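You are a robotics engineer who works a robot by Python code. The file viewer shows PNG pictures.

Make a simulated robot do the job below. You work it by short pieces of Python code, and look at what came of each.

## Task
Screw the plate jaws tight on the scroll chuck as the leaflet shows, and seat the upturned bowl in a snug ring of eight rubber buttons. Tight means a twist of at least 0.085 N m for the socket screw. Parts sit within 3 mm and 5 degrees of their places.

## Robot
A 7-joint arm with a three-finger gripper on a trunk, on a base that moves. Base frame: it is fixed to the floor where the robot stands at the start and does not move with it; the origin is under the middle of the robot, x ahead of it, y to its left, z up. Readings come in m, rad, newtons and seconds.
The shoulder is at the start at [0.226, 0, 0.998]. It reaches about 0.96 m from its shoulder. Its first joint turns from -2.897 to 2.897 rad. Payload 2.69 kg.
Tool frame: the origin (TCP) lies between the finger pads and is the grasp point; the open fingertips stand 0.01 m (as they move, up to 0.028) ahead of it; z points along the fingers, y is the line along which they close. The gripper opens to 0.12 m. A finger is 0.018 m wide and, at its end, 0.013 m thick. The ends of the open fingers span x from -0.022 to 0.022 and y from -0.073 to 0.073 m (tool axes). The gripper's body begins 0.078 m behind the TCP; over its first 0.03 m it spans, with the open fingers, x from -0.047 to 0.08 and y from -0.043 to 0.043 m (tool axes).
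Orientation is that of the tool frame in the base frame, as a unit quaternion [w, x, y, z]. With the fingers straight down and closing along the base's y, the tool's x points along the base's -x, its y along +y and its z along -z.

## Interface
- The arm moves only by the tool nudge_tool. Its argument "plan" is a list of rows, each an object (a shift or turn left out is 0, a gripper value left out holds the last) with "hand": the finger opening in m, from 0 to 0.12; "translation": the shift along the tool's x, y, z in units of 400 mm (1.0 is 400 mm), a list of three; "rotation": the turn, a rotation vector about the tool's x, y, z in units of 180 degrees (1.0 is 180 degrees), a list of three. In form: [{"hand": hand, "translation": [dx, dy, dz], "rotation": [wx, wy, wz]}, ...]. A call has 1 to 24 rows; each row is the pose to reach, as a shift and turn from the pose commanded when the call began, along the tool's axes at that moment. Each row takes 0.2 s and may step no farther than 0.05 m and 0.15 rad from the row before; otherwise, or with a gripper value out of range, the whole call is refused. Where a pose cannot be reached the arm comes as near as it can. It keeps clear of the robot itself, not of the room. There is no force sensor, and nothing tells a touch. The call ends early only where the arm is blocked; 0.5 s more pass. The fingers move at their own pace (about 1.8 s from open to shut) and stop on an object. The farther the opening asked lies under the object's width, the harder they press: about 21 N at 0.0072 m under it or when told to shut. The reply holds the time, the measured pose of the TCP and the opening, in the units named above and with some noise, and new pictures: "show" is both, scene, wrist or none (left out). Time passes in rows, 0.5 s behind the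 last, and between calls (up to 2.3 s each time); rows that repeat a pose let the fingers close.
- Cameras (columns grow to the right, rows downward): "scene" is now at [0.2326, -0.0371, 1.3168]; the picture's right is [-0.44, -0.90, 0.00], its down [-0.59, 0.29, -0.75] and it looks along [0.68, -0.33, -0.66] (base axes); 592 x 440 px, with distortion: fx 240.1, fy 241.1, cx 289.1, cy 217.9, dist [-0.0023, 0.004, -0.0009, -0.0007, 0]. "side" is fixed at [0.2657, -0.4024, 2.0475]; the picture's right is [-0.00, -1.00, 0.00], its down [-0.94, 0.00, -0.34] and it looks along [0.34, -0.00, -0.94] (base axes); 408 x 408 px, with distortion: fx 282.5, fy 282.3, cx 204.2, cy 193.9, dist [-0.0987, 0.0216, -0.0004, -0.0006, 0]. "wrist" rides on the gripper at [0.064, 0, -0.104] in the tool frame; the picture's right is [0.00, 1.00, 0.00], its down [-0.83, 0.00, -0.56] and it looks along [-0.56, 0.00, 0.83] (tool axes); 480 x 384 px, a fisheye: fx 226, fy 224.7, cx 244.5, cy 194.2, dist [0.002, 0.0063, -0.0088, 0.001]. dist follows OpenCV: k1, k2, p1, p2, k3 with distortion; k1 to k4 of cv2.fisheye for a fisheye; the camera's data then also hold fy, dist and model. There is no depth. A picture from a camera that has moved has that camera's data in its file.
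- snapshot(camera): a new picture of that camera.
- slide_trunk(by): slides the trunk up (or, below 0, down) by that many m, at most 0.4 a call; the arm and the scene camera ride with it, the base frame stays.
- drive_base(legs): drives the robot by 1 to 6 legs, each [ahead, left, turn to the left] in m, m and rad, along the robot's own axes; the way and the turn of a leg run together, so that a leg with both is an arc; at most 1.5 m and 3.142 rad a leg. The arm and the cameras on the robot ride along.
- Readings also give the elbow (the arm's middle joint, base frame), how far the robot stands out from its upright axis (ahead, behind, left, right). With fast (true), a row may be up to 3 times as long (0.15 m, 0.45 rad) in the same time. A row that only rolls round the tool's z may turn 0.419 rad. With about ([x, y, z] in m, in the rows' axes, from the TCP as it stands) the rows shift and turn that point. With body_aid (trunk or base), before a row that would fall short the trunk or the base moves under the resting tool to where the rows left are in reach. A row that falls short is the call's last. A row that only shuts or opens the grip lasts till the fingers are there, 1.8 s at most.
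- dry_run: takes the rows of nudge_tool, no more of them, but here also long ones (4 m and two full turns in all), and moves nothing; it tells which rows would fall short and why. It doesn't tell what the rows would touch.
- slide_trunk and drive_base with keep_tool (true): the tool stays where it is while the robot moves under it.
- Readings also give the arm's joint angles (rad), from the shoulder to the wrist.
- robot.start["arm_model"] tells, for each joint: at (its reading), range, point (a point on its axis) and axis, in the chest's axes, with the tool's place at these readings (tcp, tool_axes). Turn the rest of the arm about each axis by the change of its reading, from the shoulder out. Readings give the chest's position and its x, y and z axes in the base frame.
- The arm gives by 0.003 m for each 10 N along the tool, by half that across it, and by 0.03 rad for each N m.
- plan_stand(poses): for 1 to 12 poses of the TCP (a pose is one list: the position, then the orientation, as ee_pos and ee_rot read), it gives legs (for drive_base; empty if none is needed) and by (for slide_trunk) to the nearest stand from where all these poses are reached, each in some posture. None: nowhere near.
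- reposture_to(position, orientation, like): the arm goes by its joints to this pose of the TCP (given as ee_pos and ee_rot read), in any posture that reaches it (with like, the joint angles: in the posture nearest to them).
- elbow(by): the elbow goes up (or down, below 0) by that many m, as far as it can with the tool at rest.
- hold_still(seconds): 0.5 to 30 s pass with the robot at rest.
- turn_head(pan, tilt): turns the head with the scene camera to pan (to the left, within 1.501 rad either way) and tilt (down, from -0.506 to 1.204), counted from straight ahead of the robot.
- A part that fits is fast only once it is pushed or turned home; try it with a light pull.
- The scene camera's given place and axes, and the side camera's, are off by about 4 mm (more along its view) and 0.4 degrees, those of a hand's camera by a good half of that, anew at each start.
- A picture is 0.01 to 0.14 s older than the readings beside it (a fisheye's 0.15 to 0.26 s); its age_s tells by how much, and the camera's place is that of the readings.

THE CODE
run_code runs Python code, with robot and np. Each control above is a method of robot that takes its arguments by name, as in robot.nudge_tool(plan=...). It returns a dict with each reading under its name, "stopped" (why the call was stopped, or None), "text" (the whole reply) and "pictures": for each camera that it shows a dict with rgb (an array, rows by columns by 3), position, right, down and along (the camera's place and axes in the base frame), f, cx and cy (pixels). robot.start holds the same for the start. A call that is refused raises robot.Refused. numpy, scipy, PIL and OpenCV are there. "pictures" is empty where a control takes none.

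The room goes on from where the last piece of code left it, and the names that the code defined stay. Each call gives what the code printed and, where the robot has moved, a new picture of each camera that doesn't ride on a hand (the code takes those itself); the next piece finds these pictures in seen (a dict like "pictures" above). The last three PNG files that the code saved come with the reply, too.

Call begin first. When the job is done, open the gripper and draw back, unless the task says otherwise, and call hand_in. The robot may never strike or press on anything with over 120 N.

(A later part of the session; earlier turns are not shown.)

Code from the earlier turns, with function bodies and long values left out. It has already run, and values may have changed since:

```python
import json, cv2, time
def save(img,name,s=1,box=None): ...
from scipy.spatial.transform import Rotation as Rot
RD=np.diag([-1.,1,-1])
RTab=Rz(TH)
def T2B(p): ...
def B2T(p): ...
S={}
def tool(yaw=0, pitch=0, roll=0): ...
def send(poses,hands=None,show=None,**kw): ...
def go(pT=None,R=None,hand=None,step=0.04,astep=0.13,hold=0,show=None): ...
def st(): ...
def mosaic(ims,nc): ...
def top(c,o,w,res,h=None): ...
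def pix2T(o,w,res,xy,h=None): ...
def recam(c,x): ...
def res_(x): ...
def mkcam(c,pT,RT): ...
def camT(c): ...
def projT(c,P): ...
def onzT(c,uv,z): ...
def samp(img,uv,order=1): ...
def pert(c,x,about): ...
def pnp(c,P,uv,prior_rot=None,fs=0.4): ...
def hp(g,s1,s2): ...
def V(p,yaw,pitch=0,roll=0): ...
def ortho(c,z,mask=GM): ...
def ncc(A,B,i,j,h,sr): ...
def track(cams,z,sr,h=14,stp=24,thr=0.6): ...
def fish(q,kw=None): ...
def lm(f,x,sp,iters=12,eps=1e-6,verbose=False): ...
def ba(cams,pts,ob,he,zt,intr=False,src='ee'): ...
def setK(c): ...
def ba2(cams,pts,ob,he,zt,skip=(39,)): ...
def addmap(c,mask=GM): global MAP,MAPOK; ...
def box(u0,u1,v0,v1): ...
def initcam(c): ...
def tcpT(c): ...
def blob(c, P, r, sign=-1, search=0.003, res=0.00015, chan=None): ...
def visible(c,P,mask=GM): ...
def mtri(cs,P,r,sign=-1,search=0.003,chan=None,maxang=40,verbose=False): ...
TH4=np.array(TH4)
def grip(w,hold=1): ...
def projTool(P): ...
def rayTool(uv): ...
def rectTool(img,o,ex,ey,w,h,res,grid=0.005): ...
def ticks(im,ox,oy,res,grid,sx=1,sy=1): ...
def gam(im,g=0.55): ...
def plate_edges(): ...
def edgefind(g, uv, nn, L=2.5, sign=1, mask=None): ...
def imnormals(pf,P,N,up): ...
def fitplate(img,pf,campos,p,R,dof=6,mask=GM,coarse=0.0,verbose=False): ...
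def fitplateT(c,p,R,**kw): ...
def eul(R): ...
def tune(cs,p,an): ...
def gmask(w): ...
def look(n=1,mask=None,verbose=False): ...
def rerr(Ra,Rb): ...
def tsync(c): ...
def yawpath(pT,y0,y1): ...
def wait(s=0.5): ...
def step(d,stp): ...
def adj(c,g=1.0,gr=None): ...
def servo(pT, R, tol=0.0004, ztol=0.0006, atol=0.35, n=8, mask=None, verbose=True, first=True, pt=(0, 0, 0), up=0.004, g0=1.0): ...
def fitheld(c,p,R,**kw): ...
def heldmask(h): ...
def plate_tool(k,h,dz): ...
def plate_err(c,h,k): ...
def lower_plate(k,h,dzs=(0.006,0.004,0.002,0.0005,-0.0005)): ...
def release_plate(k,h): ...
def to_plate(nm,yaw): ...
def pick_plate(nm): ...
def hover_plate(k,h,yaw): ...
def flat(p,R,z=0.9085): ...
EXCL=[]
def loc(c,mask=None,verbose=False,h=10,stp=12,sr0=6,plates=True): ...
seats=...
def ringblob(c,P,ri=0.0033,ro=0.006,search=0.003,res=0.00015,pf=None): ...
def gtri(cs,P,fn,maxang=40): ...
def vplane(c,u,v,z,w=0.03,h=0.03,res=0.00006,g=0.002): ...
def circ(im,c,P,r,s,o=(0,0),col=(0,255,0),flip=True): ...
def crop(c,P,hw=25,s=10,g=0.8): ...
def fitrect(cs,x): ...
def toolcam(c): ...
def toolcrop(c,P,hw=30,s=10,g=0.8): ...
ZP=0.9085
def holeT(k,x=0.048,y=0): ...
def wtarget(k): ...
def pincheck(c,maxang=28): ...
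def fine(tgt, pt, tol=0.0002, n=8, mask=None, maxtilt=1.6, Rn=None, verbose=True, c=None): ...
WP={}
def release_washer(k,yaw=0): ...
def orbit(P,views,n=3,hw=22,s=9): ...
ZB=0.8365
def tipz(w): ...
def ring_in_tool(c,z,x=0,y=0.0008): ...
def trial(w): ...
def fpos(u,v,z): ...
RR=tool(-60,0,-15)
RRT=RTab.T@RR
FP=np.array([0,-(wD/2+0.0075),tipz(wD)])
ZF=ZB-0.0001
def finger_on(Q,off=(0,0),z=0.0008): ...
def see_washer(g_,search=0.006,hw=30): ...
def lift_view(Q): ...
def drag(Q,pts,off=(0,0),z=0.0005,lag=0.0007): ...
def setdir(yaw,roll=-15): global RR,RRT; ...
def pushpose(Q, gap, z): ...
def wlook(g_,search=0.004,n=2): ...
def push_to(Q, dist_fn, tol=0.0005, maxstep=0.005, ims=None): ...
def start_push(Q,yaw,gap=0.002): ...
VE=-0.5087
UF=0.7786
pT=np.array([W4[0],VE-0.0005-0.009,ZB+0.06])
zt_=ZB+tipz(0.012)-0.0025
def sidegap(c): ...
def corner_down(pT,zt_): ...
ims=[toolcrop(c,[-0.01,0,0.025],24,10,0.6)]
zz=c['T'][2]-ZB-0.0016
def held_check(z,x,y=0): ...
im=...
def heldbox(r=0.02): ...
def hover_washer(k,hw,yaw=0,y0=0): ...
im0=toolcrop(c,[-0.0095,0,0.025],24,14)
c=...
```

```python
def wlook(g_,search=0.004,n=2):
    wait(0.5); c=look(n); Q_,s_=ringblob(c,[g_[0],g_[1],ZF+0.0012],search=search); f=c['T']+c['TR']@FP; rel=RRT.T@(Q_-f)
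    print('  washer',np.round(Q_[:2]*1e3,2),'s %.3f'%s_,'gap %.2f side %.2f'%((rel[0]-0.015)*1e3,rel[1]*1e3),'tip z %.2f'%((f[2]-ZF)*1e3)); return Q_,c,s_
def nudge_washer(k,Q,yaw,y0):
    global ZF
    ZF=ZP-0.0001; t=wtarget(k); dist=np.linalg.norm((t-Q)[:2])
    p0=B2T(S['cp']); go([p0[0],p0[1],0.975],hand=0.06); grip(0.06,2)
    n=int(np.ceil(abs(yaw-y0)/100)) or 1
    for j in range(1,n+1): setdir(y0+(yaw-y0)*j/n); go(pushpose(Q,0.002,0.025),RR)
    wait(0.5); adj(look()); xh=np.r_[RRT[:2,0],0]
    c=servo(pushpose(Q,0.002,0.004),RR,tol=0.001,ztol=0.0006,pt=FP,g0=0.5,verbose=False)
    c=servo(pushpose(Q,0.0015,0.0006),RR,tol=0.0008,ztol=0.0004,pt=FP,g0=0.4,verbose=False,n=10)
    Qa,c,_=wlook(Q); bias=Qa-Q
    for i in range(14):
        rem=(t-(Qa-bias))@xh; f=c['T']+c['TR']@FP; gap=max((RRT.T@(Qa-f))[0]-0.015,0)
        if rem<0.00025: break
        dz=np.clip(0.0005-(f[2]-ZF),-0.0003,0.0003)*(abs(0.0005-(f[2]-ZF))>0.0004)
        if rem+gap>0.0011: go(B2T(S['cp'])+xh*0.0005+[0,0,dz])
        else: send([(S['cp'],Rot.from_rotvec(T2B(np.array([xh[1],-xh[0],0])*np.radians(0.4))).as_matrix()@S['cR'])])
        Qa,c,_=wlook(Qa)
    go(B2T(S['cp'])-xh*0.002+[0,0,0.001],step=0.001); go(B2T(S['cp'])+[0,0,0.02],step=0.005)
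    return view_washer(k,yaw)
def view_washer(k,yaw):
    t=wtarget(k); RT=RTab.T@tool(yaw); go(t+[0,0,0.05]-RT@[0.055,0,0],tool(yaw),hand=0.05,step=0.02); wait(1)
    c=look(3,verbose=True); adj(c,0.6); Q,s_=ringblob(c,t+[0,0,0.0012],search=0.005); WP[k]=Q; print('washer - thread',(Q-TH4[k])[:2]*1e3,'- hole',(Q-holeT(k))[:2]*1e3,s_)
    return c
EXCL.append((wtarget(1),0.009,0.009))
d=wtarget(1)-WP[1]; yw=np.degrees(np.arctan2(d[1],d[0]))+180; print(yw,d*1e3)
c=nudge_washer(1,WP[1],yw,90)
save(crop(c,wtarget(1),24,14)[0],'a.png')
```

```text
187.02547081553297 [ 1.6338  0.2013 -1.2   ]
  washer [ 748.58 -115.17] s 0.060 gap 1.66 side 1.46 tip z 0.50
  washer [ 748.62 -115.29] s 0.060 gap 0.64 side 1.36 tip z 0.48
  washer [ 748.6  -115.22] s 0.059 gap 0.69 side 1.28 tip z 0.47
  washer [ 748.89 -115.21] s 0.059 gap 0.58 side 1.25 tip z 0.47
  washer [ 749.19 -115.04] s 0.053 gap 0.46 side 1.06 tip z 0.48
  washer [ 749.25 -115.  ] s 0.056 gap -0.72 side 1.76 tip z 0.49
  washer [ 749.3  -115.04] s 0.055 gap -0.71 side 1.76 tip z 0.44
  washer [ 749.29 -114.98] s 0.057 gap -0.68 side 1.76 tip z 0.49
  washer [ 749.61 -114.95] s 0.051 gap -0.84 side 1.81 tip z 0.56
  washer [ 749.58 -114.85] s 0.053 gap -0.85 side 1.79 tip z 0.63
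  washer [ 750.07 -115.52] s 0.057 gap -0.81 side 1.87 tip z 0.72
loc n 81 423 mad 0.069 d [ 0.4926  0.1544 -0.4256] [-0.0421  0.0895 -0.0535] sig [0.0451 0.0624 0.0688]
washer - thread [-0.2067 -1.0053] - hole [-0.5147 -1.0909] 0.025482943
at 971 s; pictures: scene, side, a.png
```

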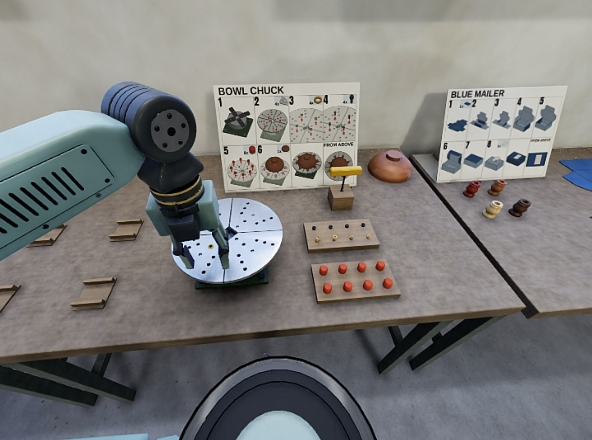

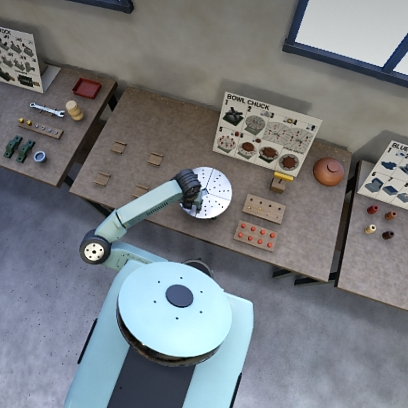

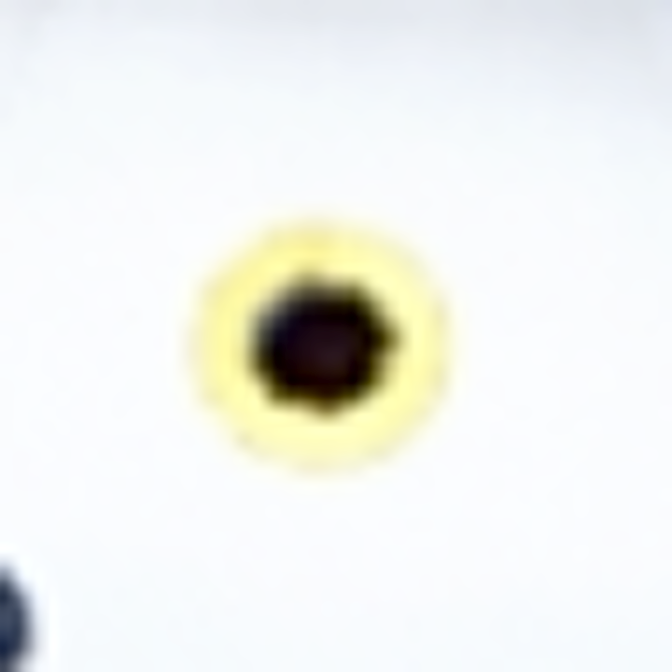

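```python
ZF=ZB-0.0001
def pushpose(Q,gap,z,side=0.0012):
    xh=RRT[:2,0]; yh=RRT[:2,1]/np.linalg.norm(RRT[:2,1]); p=np.array(Q[:2])-xh*(0.006+0.009+gap)-yh*side
    return fpos(p[0],p[1],ZF+z)
def steer(Q,tgt,stop=0.001,maxstep=0.006,maxturn=12):
    tgt=np.array(tgt)
    for i in range(60):
        d=tgt-Q[:2]; y0=S['pyaw']; xh=RRT[:2,0]; rem=d@xh
        if rem<stop: return Q
        y=np.degrees(np.arctan2(d[1],d[0]))+180; dy=np.clip((y-y0+180)%360-180,-maxturn,maxturn)
        adj(S['c'],0.3)
        if abs(dy)>4 and rem>0.004:
            S['pyaw']=y0+dy; setdir(y0+dy); go(pushpose(Q,0.0008,0.0002),RR,step=0.002,astep=0.1); xh=RRT[:2,0]
        stp=min(maxstep,rem-0.0006 if rem>0.002 else 0.0005)
        go(pushpose(Q+np.r_[xh*stp,0],0,0.0002),RR,step=0.001)
        Qn,c,s_=wlook(Q+np.r_[xh*stp,0],0.003,n=1)
        if s_<0.015: raise RuntimeError('washer lost')
        Q=Qn
    raise RuntimeError('no progress')
def start_push(Q,yaw,gap=0.002,side=0.0012,back=True):
    y0=S.get('pyaw',yaw)
    if back: go(B2T(S['cp'])-np.r_[RRT[:2,0]*0.002,0],step=0.002); go(B2T(S['cp'])+[0,0,0.03],step=0.01)
    n=int(np.ceil(abs(yaw-y0)/100)) or 1
    for k in range(1,n+1): setdir(y0+(yaw-y0)*k/n); go(pushpose(Q,gap,0.03,side),RR)
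    S['pyaw']=yaw; wait(0.5); adj(look())
    c=servo(pushpose(Q,gap,0.014,side),RR,tol=0.0007,ztol=0.001,pt=FP,g0=0.5,verbose=False)
    c=servo(pushpose(Q,gap,0.0005,side),RR,tol=0.001,ztol=0.0005,pt=FP,g0=0.4,verbose=False,n=5)
    return wlook(Q)[0]
p0=B2T(S['cp']); go([p0[0],p0[1],0.975],hand=0.06); go([0.78,-0.38,0.975],tool(90)); grip(0.06,2)
S['pyaw']=90; W2=np.array([0.8115,-0.4014,ZB+0.0012])
W2=start_push(W2,80,side=0.002,back=False); ims=[crop(S['c'],W2,36,7)[0]]
go(pushpose(W2+np.r_[RRT[:2,0]*0.008,0],0,0.0002,0.002),RR,step=0.001); W2,c,_=wlook(W2+np.r_[RRT[:2,0]*0.008,0])
go(pushpose(W2+np.r_[RRT[:2,0]*0.007,0],0,0.0002,0.002),RR,step=0.001); W2,c,_=wlook(W2+np.r_[RRT[:2,0]*0.007,0]); ims.append(crop(S['c'],W2,36,7)[0])
save(mosaic(ims,3),'a.png')
```

```text
washer [ 811.44 -400.86] s 0.044 gap 1.93 side 1.70 tip z 0.84
  washer [ 808.9  -407.52] s 0.050 gap -0.99 side 4.47 tip z 1.36
  washer [ 806.19 -412.6 ] s 0.051 gap -1.26 side 5.22 tip z 1.38
at 986 s; pictures: scene, side, a.png
```

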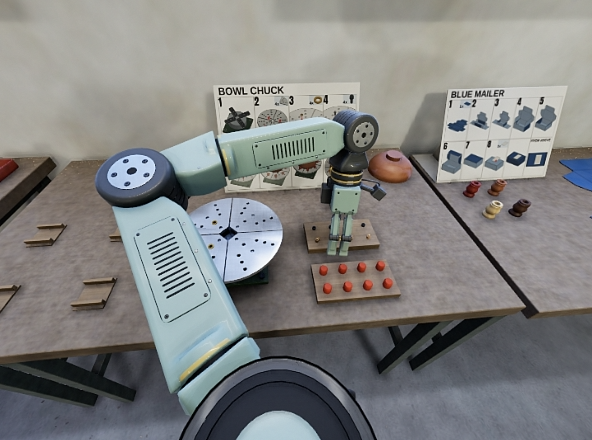

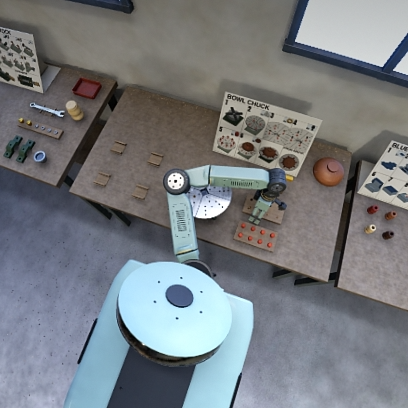

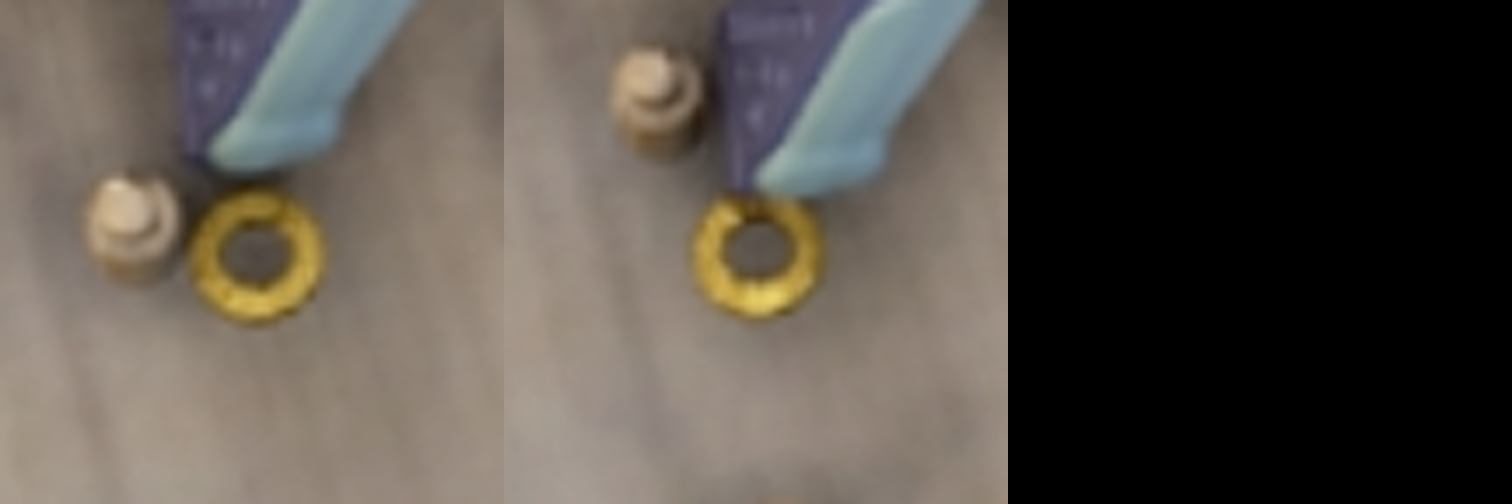

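```python
go(B2T(S['cp'])+[0.003,0,0],step=0.002)
W2=start_push(W2,38)
W2=steer(W2,(0.790,-0.425),stop=0.003)
W2=steer(W2,(0.7855,-0.447),stop=0.003,maxturn=20,maxstep=0.004)
ims=[crop(S['c'],W2,36,7)[0]]
W2=steer(W2,(0.7850,-0.475),stop=0.008)
W2=steer(W2,(0.7835,-0.500),stop=0.002,maxstep=0.005)
ims.append(crop(S['c'],W2,36,7)[0]); print(S['pyaw'])
save(mosaic(ims,3),'a.png')
```

```text
washer [ 806.58 -412.02] s 0.048 gap 2.03 side 1.85 tip z 0.53
  washer [ 800.97 -415.38] s 0.053 gap -0.47 side 2.55 tip z 0.38
  washer [ 796.17 -417.51] s 0.053 gap -0.82 side 2.77 tip z 0.71
  washer [ 791.38 -419.46] s 0.053 gap -0.80 side 3.91 tip z 0.63
off by [0.0072 0.001  0.0006] 
 t: 1005.6
ee_pos: [0.6024, -0.6328, 0.874]
ee_rot: [-0.041, -0.361, 0.925, 0.115]
gripper_width: 0.0643
joint angles: [-0.579, 1.868, 1.475, 1.96, 1.075, 1.702, 0.668]
elbow: [0.66, -0.3155, 1.1018]
joints allow a turn about the tool's z of: [2.443, -3.84]
trunk travel left (down, up): [-0.571, 0.042]
robot x, y, heading: [0.1011, -0.2969, -0.33]
stands out: [0.679, 0.306, 0.306, 0.306]
chest position: [0.2233, -0.3333, 0.9933]
chest axes: [[0.9469, -0.3215, -0.001], [0.3215, 0.9469, 0.0001], [0.001, -0.0004, 1.0]]
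head pan, tilt: [-0.099, 0.798]
Traceback (most recent call last):
  File "code81", line 4, in <module>
    W2=steer(W2,(0.790,-0.425),stop=0.003)
  File "code80", line 16, in steer
    go(pushpose(Q+np.r_[xh*stp,0],0,0.0002),RR,step=0.001)
    ~~^^^^^^^^^^^^^^^^^^^^^^^^^^^^^^^^^^^^^^^^^^^^^^^^^^^^
  File "code5", line 38, in go
    if S['bad']: raise RuntimeError('move fell short')
                 ^^^^^^^^^^^^^^^^^^^^^^^^^^^^^^^^^^^^^
RuntimeError: move fell short
at 1006 s; pictures: scene, side
```

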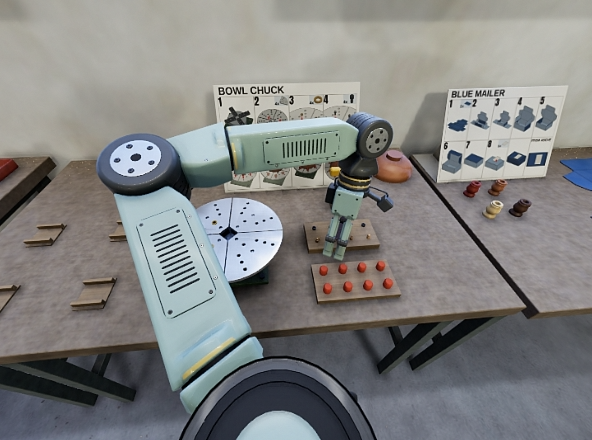

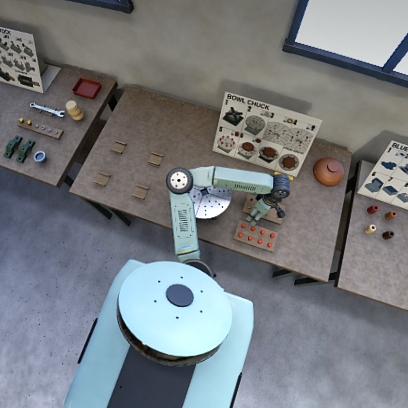

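```python
d=S['p']-S['cp']; go(B2T(S['cp']+d*1.15)+[0.002,-0.002,0],step=0.003); print(S['w']); go(B2T(S['cp'])+[0,0,0.025],step=0.003); wait(0.5); c=look(2); adj(c)
W2,s_=ringblob(c,[0.790,-0.421,ZB+0.0012],search=0.008); print(W2*1e3,s_,S['w'])
save(c['rgb'][::-1,::-1],'a.png',4,(100,120,400,384))
```

```text
0.0604
[ 787.2176 -419.7047  837.7   ] 0.048227537 0.0604
at 1010 s; pictures: scene, side, a.png
```

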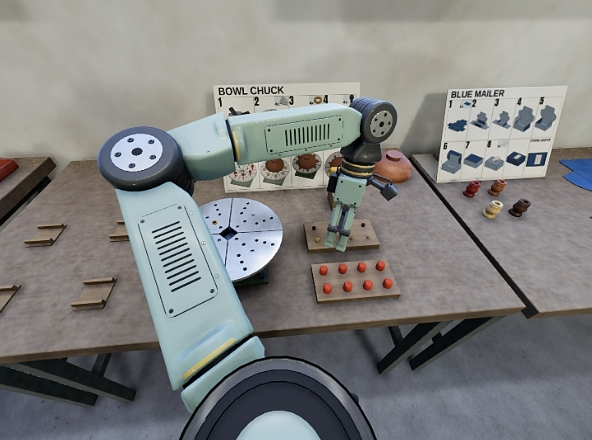

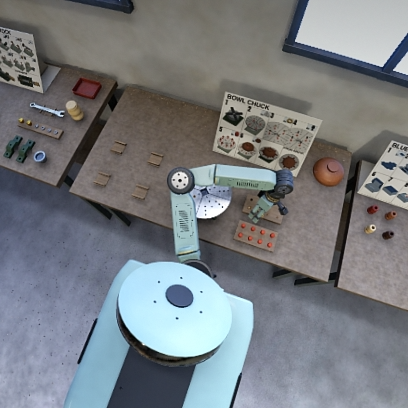

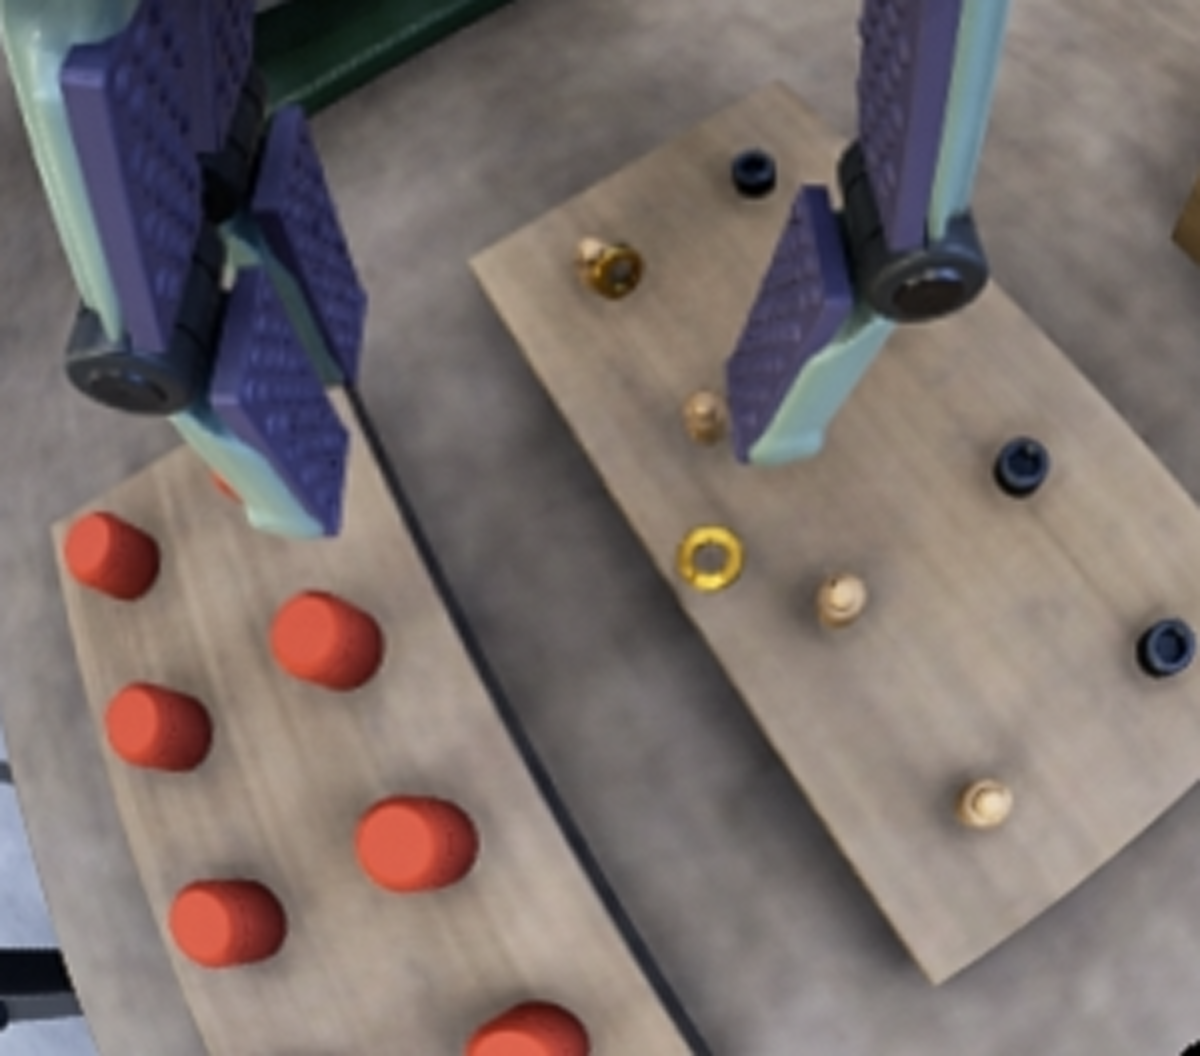

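```python
grip(0.034,2); wD=0.034; FP=np.array([0,-(wD/2+0.0075),tipz(wD)])
def pushpose(Q,gap,z,side=0.0004):
    xh=RRT[:2,0]; yh=RRT[:2,1]/np.linalg.norm(RRT[:2,1]); p=np.array(Q[:2])-xh*(0.006+0.009+gap)-yh*side
    for v in (-0.3527,-0.3967,-0.4407,-0.4847):
        d=np.array([0.8015,v])-p; a_,b_=d@xh,d@yh
        if np.hypot(max(abs(a_)-0.009,0),max(abs(b_)-0.0073,0))<0.0043 and z<0.013: raise RuntimeError('finger would meet a peg')
    return fpos(p[0],p[1],ZF+z)
def steer(Q,tgt,stop=0.001,maxstep=0.006,maxturn=6):
    tgt=np.array(tgt)
    for i in range(60):
        d=tgt-Q[:2]; y0=S['pyaw']; xh=RRT[:2,0]; rem=d@xh
        if rem<stop: return Q
        y=np.degrees(np.arctan2(d[1],d[0]))+180; dy=np.clip((y-y0+180)%360-180,-maxturn,maxturn)
        adj(S['c'],0.4)
        if abs(dy)>2.5 and rem>0.004 and abs(y0+dy-90)<12:
            S['pyaw']=y0+dy; setdir(y0+dy); go(pushpose(Q,0.0005,0.0001),RR,step=0.002,astep=0.1); xh=RRT[:2,0]
        stp=min(maxstep,rem-0.0006 if rem>0.002 else 0.0005)
        go(pushpose(Q+np.r_[xh*stp,0],0,0.0001),RR,step=0.001)
        Qn,c,s_=wlook(Q+np.r_[xh*stp,0],0.003,n=1)
        if s_<0.015: raise RuntimeError('washer lost')
        Q=Qn
        if Q[0]<UF+0.0025: raise RuntimeError('near the edge')
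    raise RuntimeError('no progress')
S['pyaw']=60; W2=start_push(W2,88,side=0.0004,back=False)
W2=steer(W2,(0.7855,-0.470),stop=0.01)
W2=steer(W2,(0.7830,-0.5045),stop=0.002,maxstep=0.005)
c=S['c']; print(S['pyaw']); save(mosaic([crop(c,W2,30,12,0.8)[0],ticks(top(c,[0.785,-0.502,ZB+0.0005],0.036,0.00005),0.502,-0.785,0.00005,0.002,-1,-1)],2),'a.png')
```

```text
washer [ 786.97 -419.75] s 0.050 gap 2.06 side 0.54 tip z 0.60
  washer [ 786.81 -424.09] s 0.052 gap -0.56 side 0.83 tip z 0.61
  washer [ 786.68 -429.84] s 0.052 gap -0.51 side 0.67 tip z 0.62
  washer [ 786.32 -434.23] s 0.051 gap -0.48 side 1.03 tip z 0.30
  washer [ 786.09 -438.56] s 0.050 gap -0.45 side 0.94 tip z 0.24
  washer [ 785.55 -443.74] s 0.051 gap -0.64 side 0.87 tip z 0.67
  washer [ 785.81 -450.33] s 0.051 gap -0.37 side 0.79 tip z 0.06
  washer [ 785.33 -456.57] s 0.051 gap -0.33 side 0.78 tip z 0.08
  washer [ 785.51 -462.43] s 0.051 gap -0.33 side 1.60 tip z -0.16
  washer [ 785.04 -466.66] s 0.049 gap -0.33 side 1.20 tip z -0.54
  washer [ 784.98 -471.57] s 0.050 gap -0.37 side -0.23 tip z 0.18
  washer [ 784.81 -476.09] s 0.051 gap -0.39 side 0.55 tip z 0.04
  washer [ 784.47 -480.95] s 0.051 gap -0.41 side 0.65 tip z 0.10
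  washer [ 784.11 -486.46] s 0.052 gap -0.39 side 0.73 tip z 0.04
  washer [ 783.89 -490.55] s 0.051 gap -0.35 side 1.03 tip z 0.13
  washer [ 783.46 -495.74] s 0.052 gap -0.36 side 0.89 tip z 0.14
  washer [ 783.03 -500.52] s 0.052 gap -0.31 side 0.43 tip z 0.02
  washer [ 782.98 -503.86] s 0.052 gap -0.22 side 0.80 tip z -0.00
86.58214387325899
at 1052 s; pictures: scene, side, a.png
```

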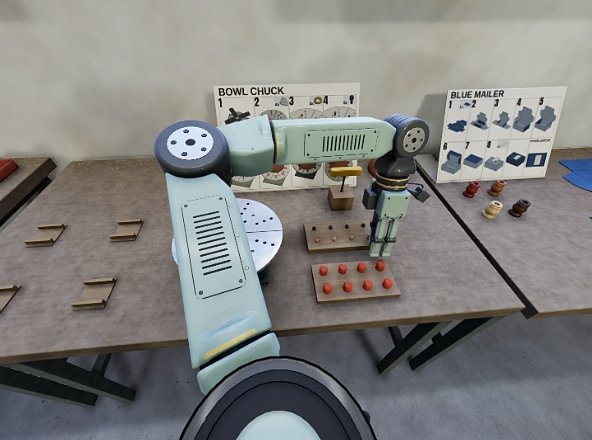

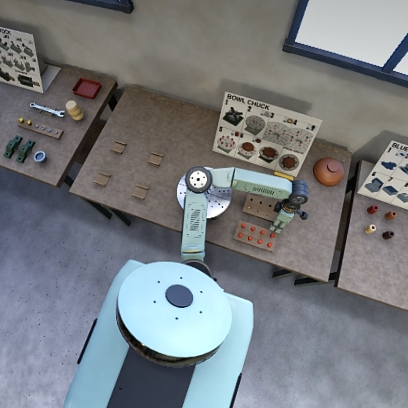

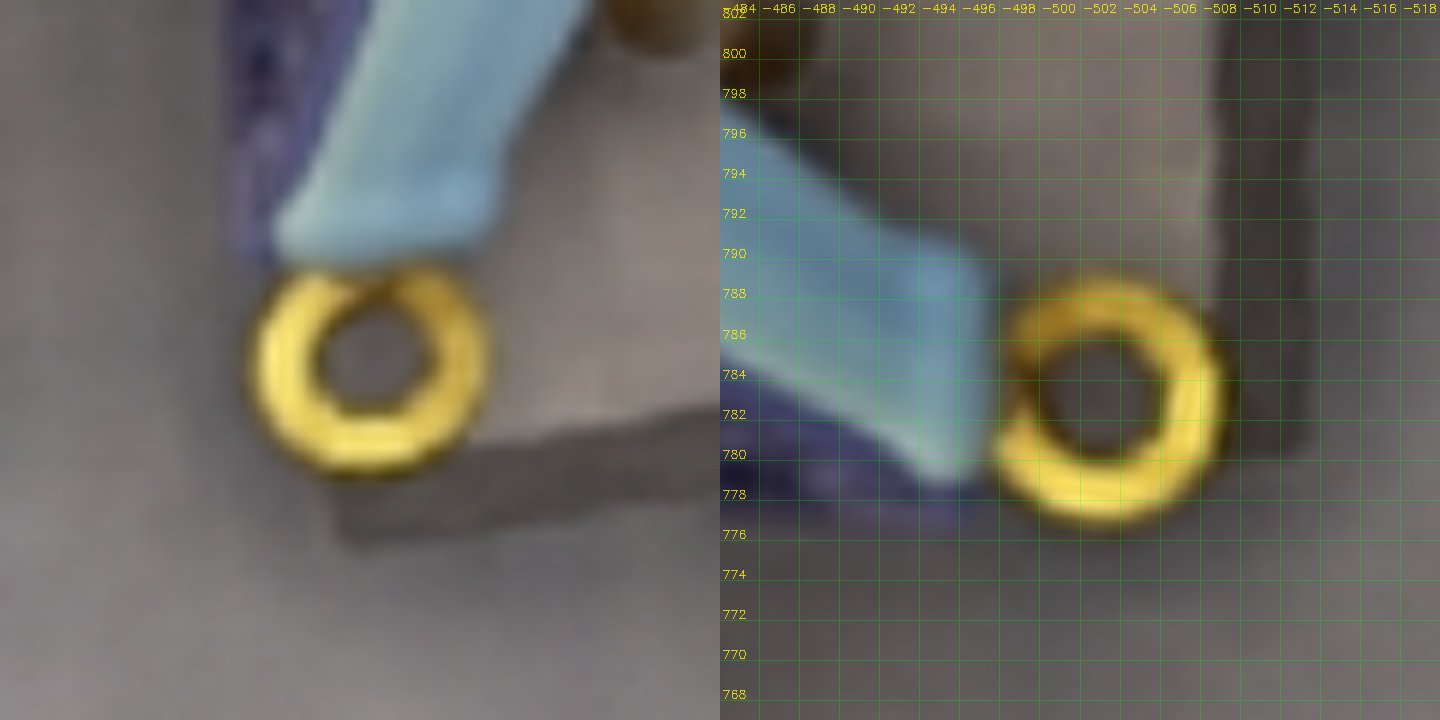

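```python
for i in range(14):
    if W2[1]<-0.5071: break
    go(B2T(S['cp'])+[0,-0.0005,0]); W2,c,_=wlook(W2,0.002)
go(B2T(S['cp'])+[0,0.003,0.0003],step=0.001); W2,c,_=wlook(W2)
go(B2T(S['cp'])+[0,0,0.025],step=0.008)
R=tool(90); RT=RTab.T@R
pT=np.array([W2[0],VE-0.0005-0.009,ZB+0.055]); go(pT,R,hand=0.019); grip(0.019,2); wait(0.5); c=look(3); adj(c)
print(ringblob(c,W2)[0]*1e3)
pT[2]=ZB+tipz(0.019)+0.004; c=servo(pT,R,tol=0.0006,ztol=0.0007,atol=0.3,g0=0.5,n=10)
save(mosaic([toolcrop(c,[-0.009,0,0.03],36,10),ticks(top(c,[0.783,-0.508,ZB+0.0012],0.036,0.00005),0.508,-0.783,0.00005,0.002,-1,-1)],2),'a.png')
```

```text
washer [ 782.84 -504.54] s 0.052 gap -0.25 side 0.68 tip z 0.10
  washer [ 782.88 -504.53] s 0.052 gap -0.25 side 0.66 tip z 0.04
  washer [ 782.69 -505.25] s 0.052 gap -0.26 side 0.66 tip z 0.03
  washer [ 782.72 -505.23] s 0.052 gap -0.26 side 0.67 tip z 0.01
  washer [ 782.73 -505.25] s 0.052 gap -0.25 side 0.67 tip z 0.01
  washer [ 782.61 -506.1 ] s 0.051 gap -0.24 side 0.60 tip z 0.01
  washer [ 782.51 -507.05] s 0.051 gap -0.32 side 0.53 tip z 0.30
  washer [ 782.49 -507.05] s 0.051 gap -0.30 side 0.53 tip z 0.30
  washer [ 782.56 -508.09] s 0.050 gap -0.26 side 0.71 tip z 0.07
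  washer [ 782.49 -507.67] s 0.048 gap 1.07 side 0.65 tip z 0.05
[ 782.5164 -507.7542  837.6   ]
 servo 0 e mm [ 1.08 -0.32  0.47] deg [0.18 0.11 0.02] n 207
 servo 1 e mm [0.2  0.68 0.3 ] deg [0.19 0.11 0.01] n 208
 servo 2 e mm [-0.8  -0.33  0.2 ] deg [0.19 0.11 0.02] n 211
 servo 3 e mm [-0.69 -0.3  -0.38] deg [-0.29  0.15  0.03] n 210
 servo 4 e mm [-0.62 -0.33 -0.46] deg [-0.27  0.15  0.03] n 210
 servo 5 e mm [-0.34  0.54 -0.2 ] deg [0.21 0.13 0.02] n 213
 servo 6 e mm [ 0.29 -0.08 -0.52] deg [0.13 0.1  0.02] n 209
at 1075 s; pictures: scene, side, a.png
```

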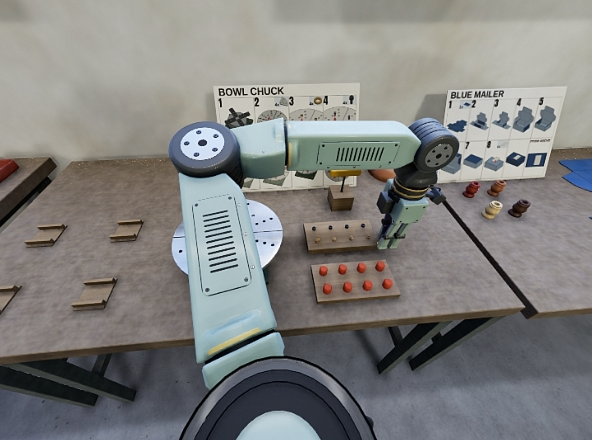

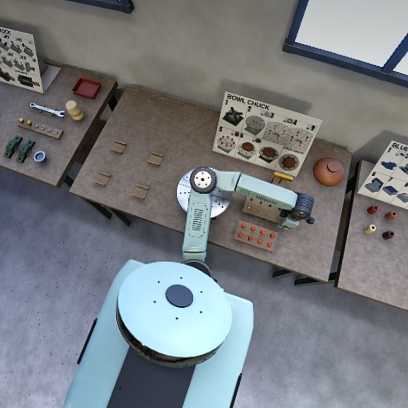

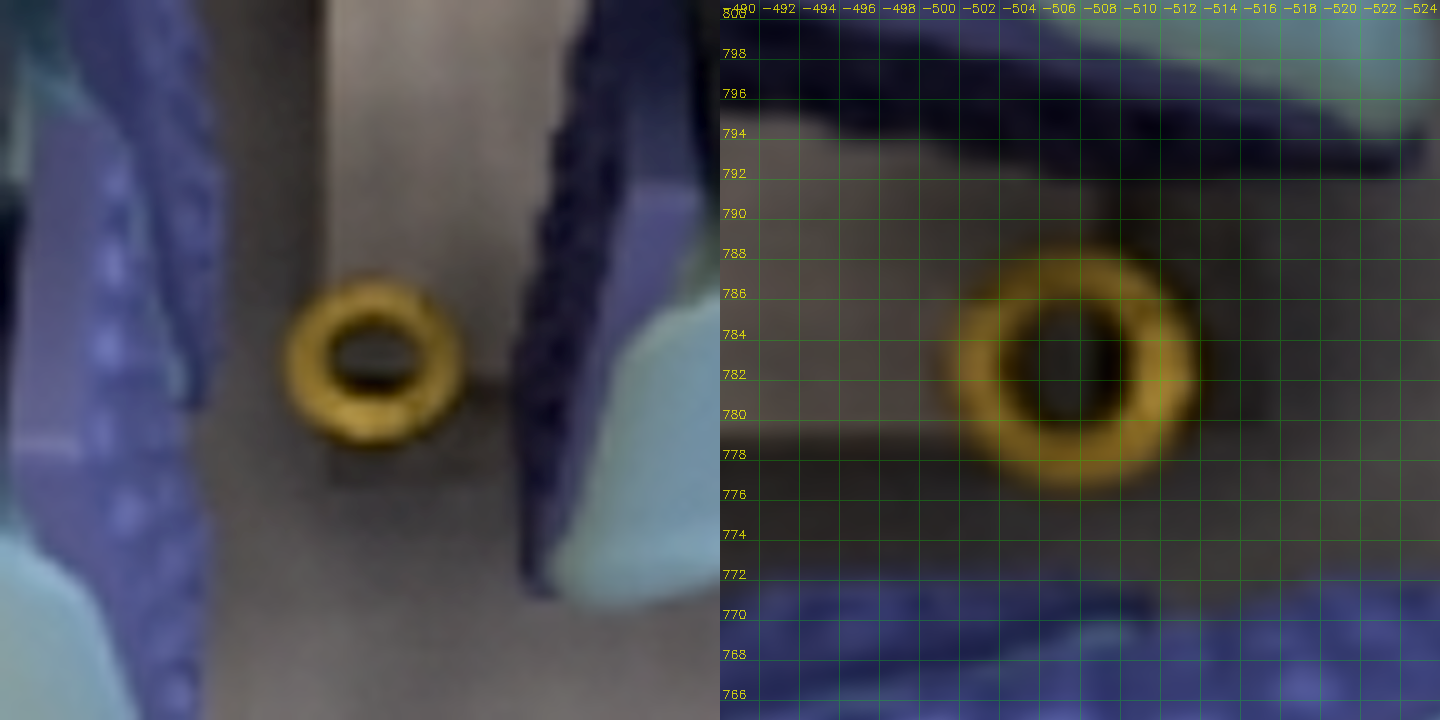

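```python
zt_=ZB+tipz(0.012)-0.0022
c=corner_down(pT,zt_)
grip(0.0135,2); grip(0.0098,2); wait(0.5); c=look(2); print(S['w'],(c['T']-[pT[0],pT[1],zt_])*1e3); zz=c['T'][2]-ZB-0.001
q,q0,s_=ring_in_tool(c,zz,-0.01,0); print(q,s_); im=toolcrop(c,[-0.01,0,0.025],24,10,0.6)
if S['w']>0.0107:
    go(B2T(S['cp'])+[0,0,0.005],step=0.001); c,q1,q0,im=held_check(zz,q[0])
    if abs(q1[0]-q[0])<0.0006:
        go(B2T(S['cp'])+[0,0,0.03],step=0.006); c,q,q0,im=held_check(zz,q[0])
save(im,'a.png')
```

```text
[ 0.2725 -1.427  -1.3019] side gap 2.033859972586982
[ 0.4196 -0.4685 -0.2434] side gap 1.0560754777743098
[-0.6692 -0.4069  0.7246] side gap 0.9833749816755555
[-0.2148  0.5692  0.3317] side gap 0.009080338322142723
0.011 [-0.1672  0.5941  0.2665]
[-0.0102 -0.0001  0.0255] 0.044069383
w 0.011 ring [-10.0597  -0.0595  25.5064] [-10.1596  -0.06    25.6861] 0.045011196
w 0.011 ring [-10.0766   0.0562  25.5064] [-10.1596   0.0559  25.6557] 0.058124486
at 1087 s; pictures: scene, side, a.png
```

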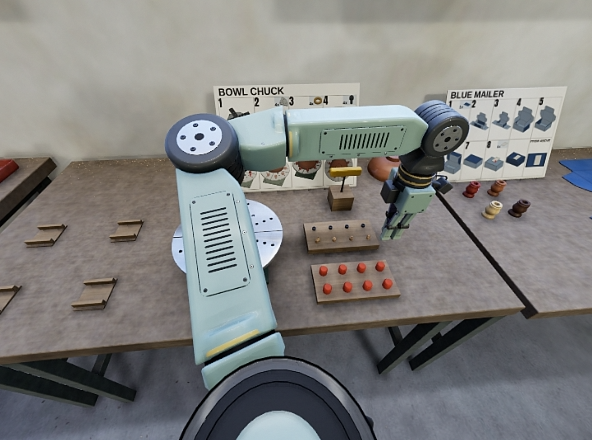

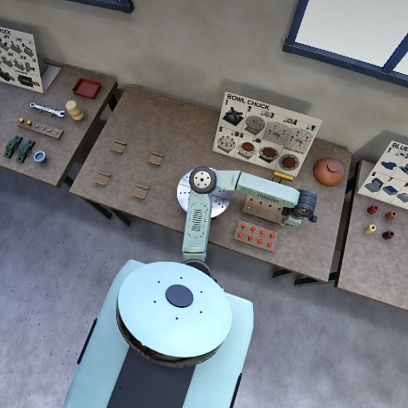

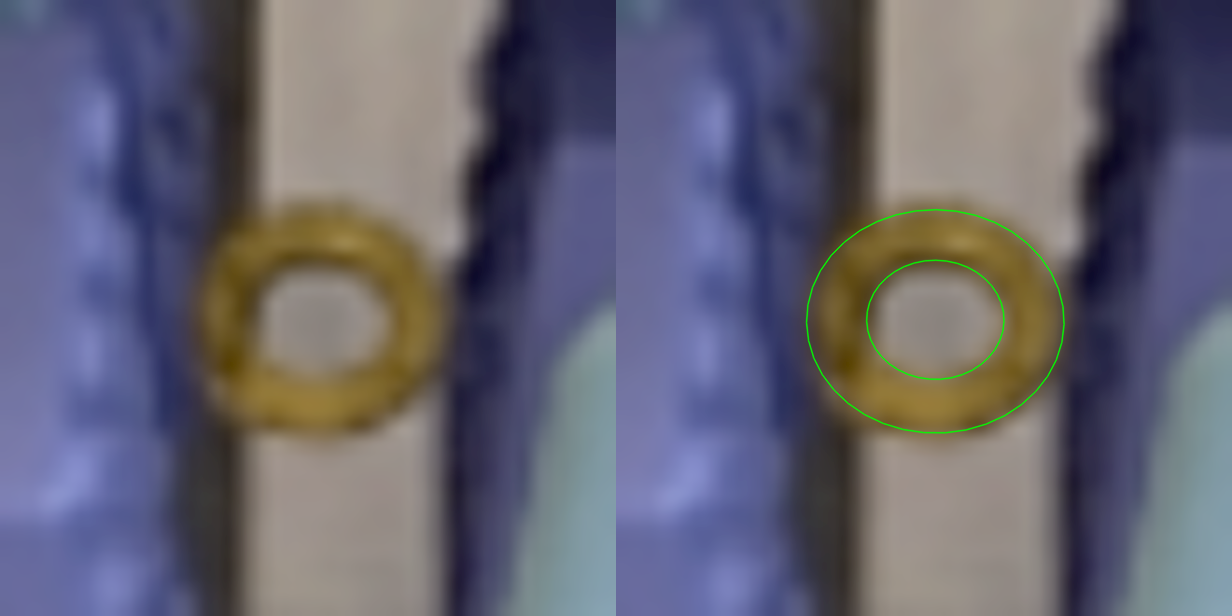

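```python
def release_washer(k,yaw=0):
    grip(0.0130,2); wait(0.5); c=look(2); P=wtarget(k)+[0,0,0.0012]; print('after opening',S['w'],(ringblob(c,P)[0]-P)*1e3)
    grip(0.017,2); go(B2T(S['cp'])+[0,0,0.006],step=0.002)
    return view_washer(k,yaw)
c=hover_washer(2,np.array([-0.0101,0,0.0255]),90,90)
im0=toolcrop(c,[-0.0101,0,0.025],24,14)
if c['ok']: c=release_washer(2,90)
save(mosaic([im0,crop(c,wtarget(2),24,14)[0]],2),'a.png')
```

```text
loc n 147 420 mad 0.087 d [0.1987 0.1834 0.039 ] [-0.1031  0.0554  0.0271] sig [0.0435 0.056  0.0438]
   3 [-0.48  0.36  0.  ] [0.  0.  0.1]   2 [0.38 0.24 0.  ] [0.   0.   0.08]   1 [-0.15  0.48  0.  ] [ 0.   0.  -0.6]   0 [0.27 1.24 0.  ] [ 0.    0.   -0.55]
[-10.0077   0.0617  25.5   ] 0.061166476
 fine 0 e [-0.43  0.49] z 911.62 tilt [-0.   -0.18  0.  ] n 142
 fine 1 e [-0.33  0.49] z 911.69 tilt [0.06 0.33 0.  ] n 143
 fine 2 e [-0.46  0.47] z 911.63 tilt [-0.02 -0.18  0.01] n 146
 fine 3 e [ 0.42 -0.58] z 911.66 tilt [-0.01 -0.17  0.  ] n 136
 fine 4 e [-0.48 -0.54] z 911.68 tilt [ 0.03  0.32 -0.  ] n 139
 fine 5 e [-0.63 -0.03] z 911.64 tilt [-0.02 -0.18  0.01] n 144
 fine 6 e [ 0.36 -0.07] z 911.92 tilt [0.12 1.33 0.  ] n 137
 fine 7 e [-0.07  0.24] z 911.91 tilt [-0.18  0.58  0.  ] n 143
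 fine 8 e [-0.08 -0.01] z 911.95 tilt [0.31 0.53 0.01] n 138
after opening 0.013 [-1.1957 -0.2349  0.    ]
loc n 18 443 mad 0.077 d [ 0.5728 -0.582   0.0102] [-0.0912  0.2085 -0.0149] sig [0.0634 0.0485 0.0886]
washer - thread [-0.945   0.2348] - hole [-1.5592 -0.3194] 0.05414773
at 1109 s; pictures: scene, side, a.png
```

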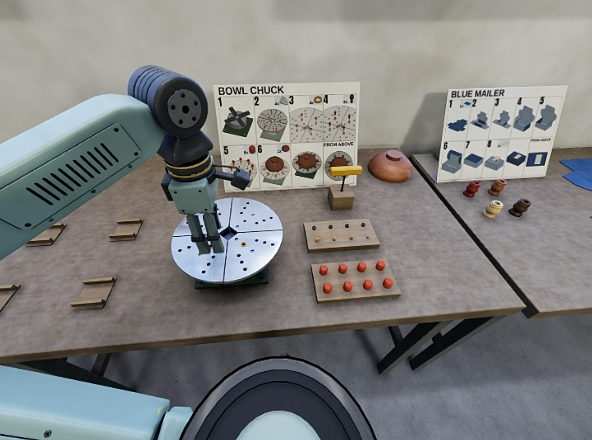

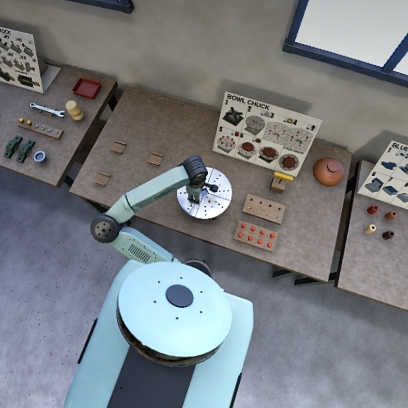

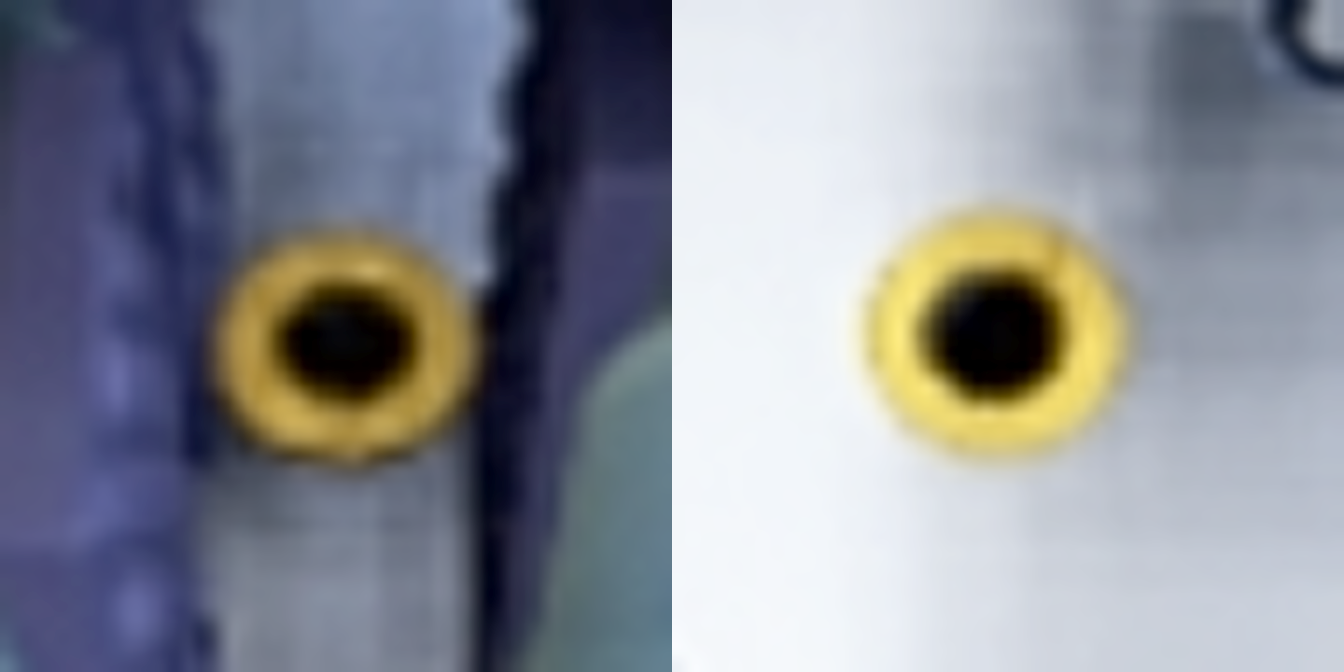

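```python
EXCL.append((wtarget(2),0.009,0.009))
p0=B2T(S['cp']); go([p0[0],p0[1],0.975],hand=0.05); go([0.80,-0.37,0.975],tool(90)); grip(0.05,2)
vs,ims=orbit([0.8035,-0.358,0.843],[([0.803,-0.36,0.888],90,15),([0.803,-0.305,0.955],90,0),([0.81,-0.358,0.893],20,10),([0.80,-0.358,0.893],170,10)])
def ringpts(x,r_,h,n=32):
    nrm=np.array([np.cos(x[3])*np.cos(x[4]),np.sin(x[3])*np.cos(x[4]),np.sin(x[4])]); e1=np.array([-np.sin(x[3]),np.cos(x[3]),0]); e2=np.cross(nrm,e1)
    an=np.arange(n)*2*np.pi/n; return x[:3]+nrm*h+r_*(np.cos(an)[:,None]*e1+np.sin(an)[:,None]*e2)
def ringmask(c,x,o,hw,s=6):
    def poly(P): return np.round(((projT(c,P)-o+0.5)*s-0.5)*16).astype(np.int32)
    m=np.zeros((2*hw*s,2*hw*s),np.uint8); cv2.fillConvexPoly(m,cv2.convexHull(poly(np.r_[ringpts(x,.006,.0008),ringpts(x,.006,-.0008)])),255,cv2.LINE_AA,4)
    a_=np.zeros_like(m); b_=np.zeros_like(m); cv2.fillConvexPoly(a_,poly(ringpts(x,.0032,.0008)),255,cv2.LINE_AA,4); cv2.fillConvexPoly(b_,poly(ringpts(x,.0032,-.0008)),255,cv2.LINE_AA,4)
    return cv2.GaussianBlur(cv2.resize(m/255.*(1-a_/255.*b_/255.),(2*hw,2*hw),interpolation=cv2.INTER_AREA),(0,0),0.8)
from scipy.optimize import minimize
def fitring(vs,x0,hw=16):
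    D=[]
    for c in vs:
        o=np.round(projT(c,x0[:3])).astype(int)-hw; p=c['rgb'][o[1]:o[1]+2*hw,o[0]:o[0]+2*hw].astype(float)
        D.append((c,o,np.clip(((p[...,1]-p[...,2])/(p[...,1]+10)-0.3)/0.25,0,1)))
    sc_=np.array([1e-3]*3+[0.1]*2)
    s=minimize(lambda y:sum(((ringmask(c,x0+y*sc_,o,hw)-m)**2).sum() for c,o,m in D),np.zeros(5),method='Powell',options=dict(xtol=0.02,ftol=1e-4))
    return x0+s.x*sc_
xr=fitring(vs,np.array([0.8038,-0.3583,0.8428,-np.pi/2,0.3])); print(xr[:3]*1e3,np.degrees(xr[3:]))
for c in vs:
    im,o=crop(c,[0.8035,-0.358,0.843],22,9)
    for r_ in (.006,.0032):
        uv=(np.array([479,383])-projT(c,ringpts(xr,r_,.0008))-o+.5)*9-.5; cv2.polylines(im,[np.round(uv*16).astype(np.int32)],True,(0,255,0),1,cv2.LINE_AA,4)
    ims.append(im)
save(mosaic(ims,4),'a.png')
```

```text
[ 803.9748 -357.8901  842.168 ] [-89.8256  10.3292]
at 1123 s; pictures: scene, side, a.png
```

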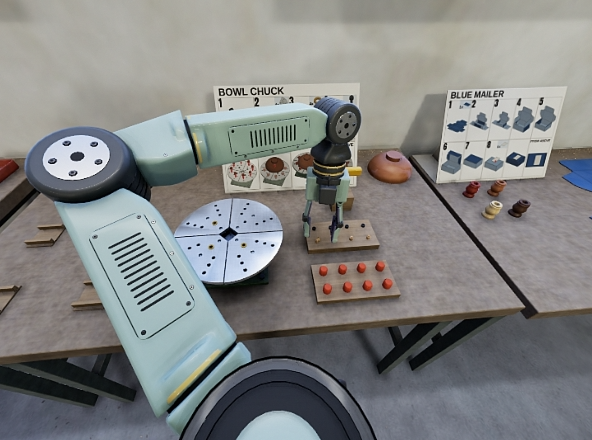

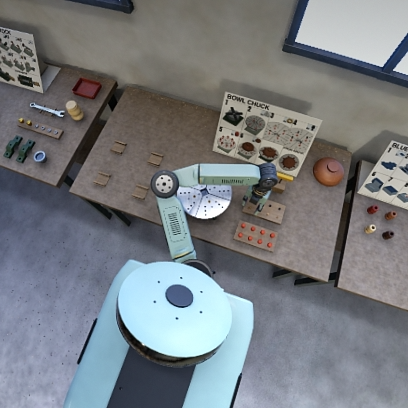

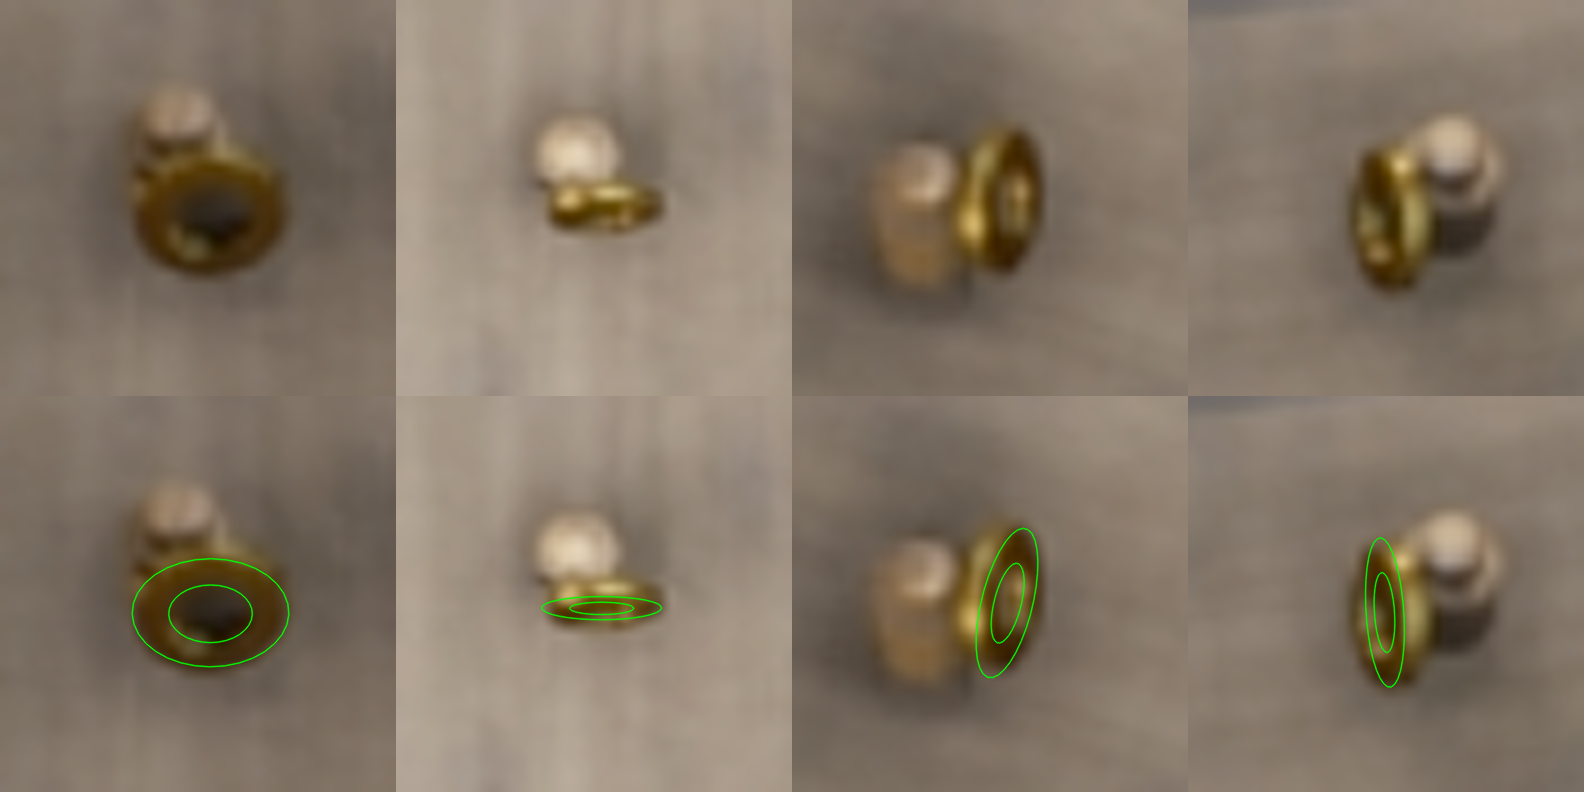

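```python
Wc=np.array([0.8040,-0.3581,0.8427]); R=tool(90); RT=RTab.T@R; hw=np.array([0.0065,0,tipz(0.012)-0.0035])
pT=Wc-RT@hw
go(pT+[0,0,0.03],R,hand=0.020); grip(0.020,2); wait(0.5); adj(look())
c=servo(pT+[0,0,0.014],R,tol=0.0007,ztol=0.001,g0=0.5,verbose=False)
c=servo(pT,R,tol=0.00045,ztol=0.0005,g0=0.4,n=12,verbose=False); print((c['T']-pT)*1e3)
ims=[toolcrop(c,hw,24,9,0.6)]
grip(0.0140,2); wait(0.5); c=look(2); ims.append(toolcrop(c,hw,24,9,0.6))
grip(0.0098,2); wait(0.5); c=look(2); ims.append(toolcrop(c,hw,24,9,0.6)); print(S['w'],(c['T']-pT)*1e3); hw=c['TR'].T@(Wc-c['T']); print(hw)
save(mosaic(ims,3),'a.png')
```

```text
[ 0.2722  0.289  -0.4163]
0.0111 [-0.3615  0.1769 -0.5199]
[ 0.0067 -0.0004  0.0244]
at 1141 s; pictures: scene, side, a.png
```

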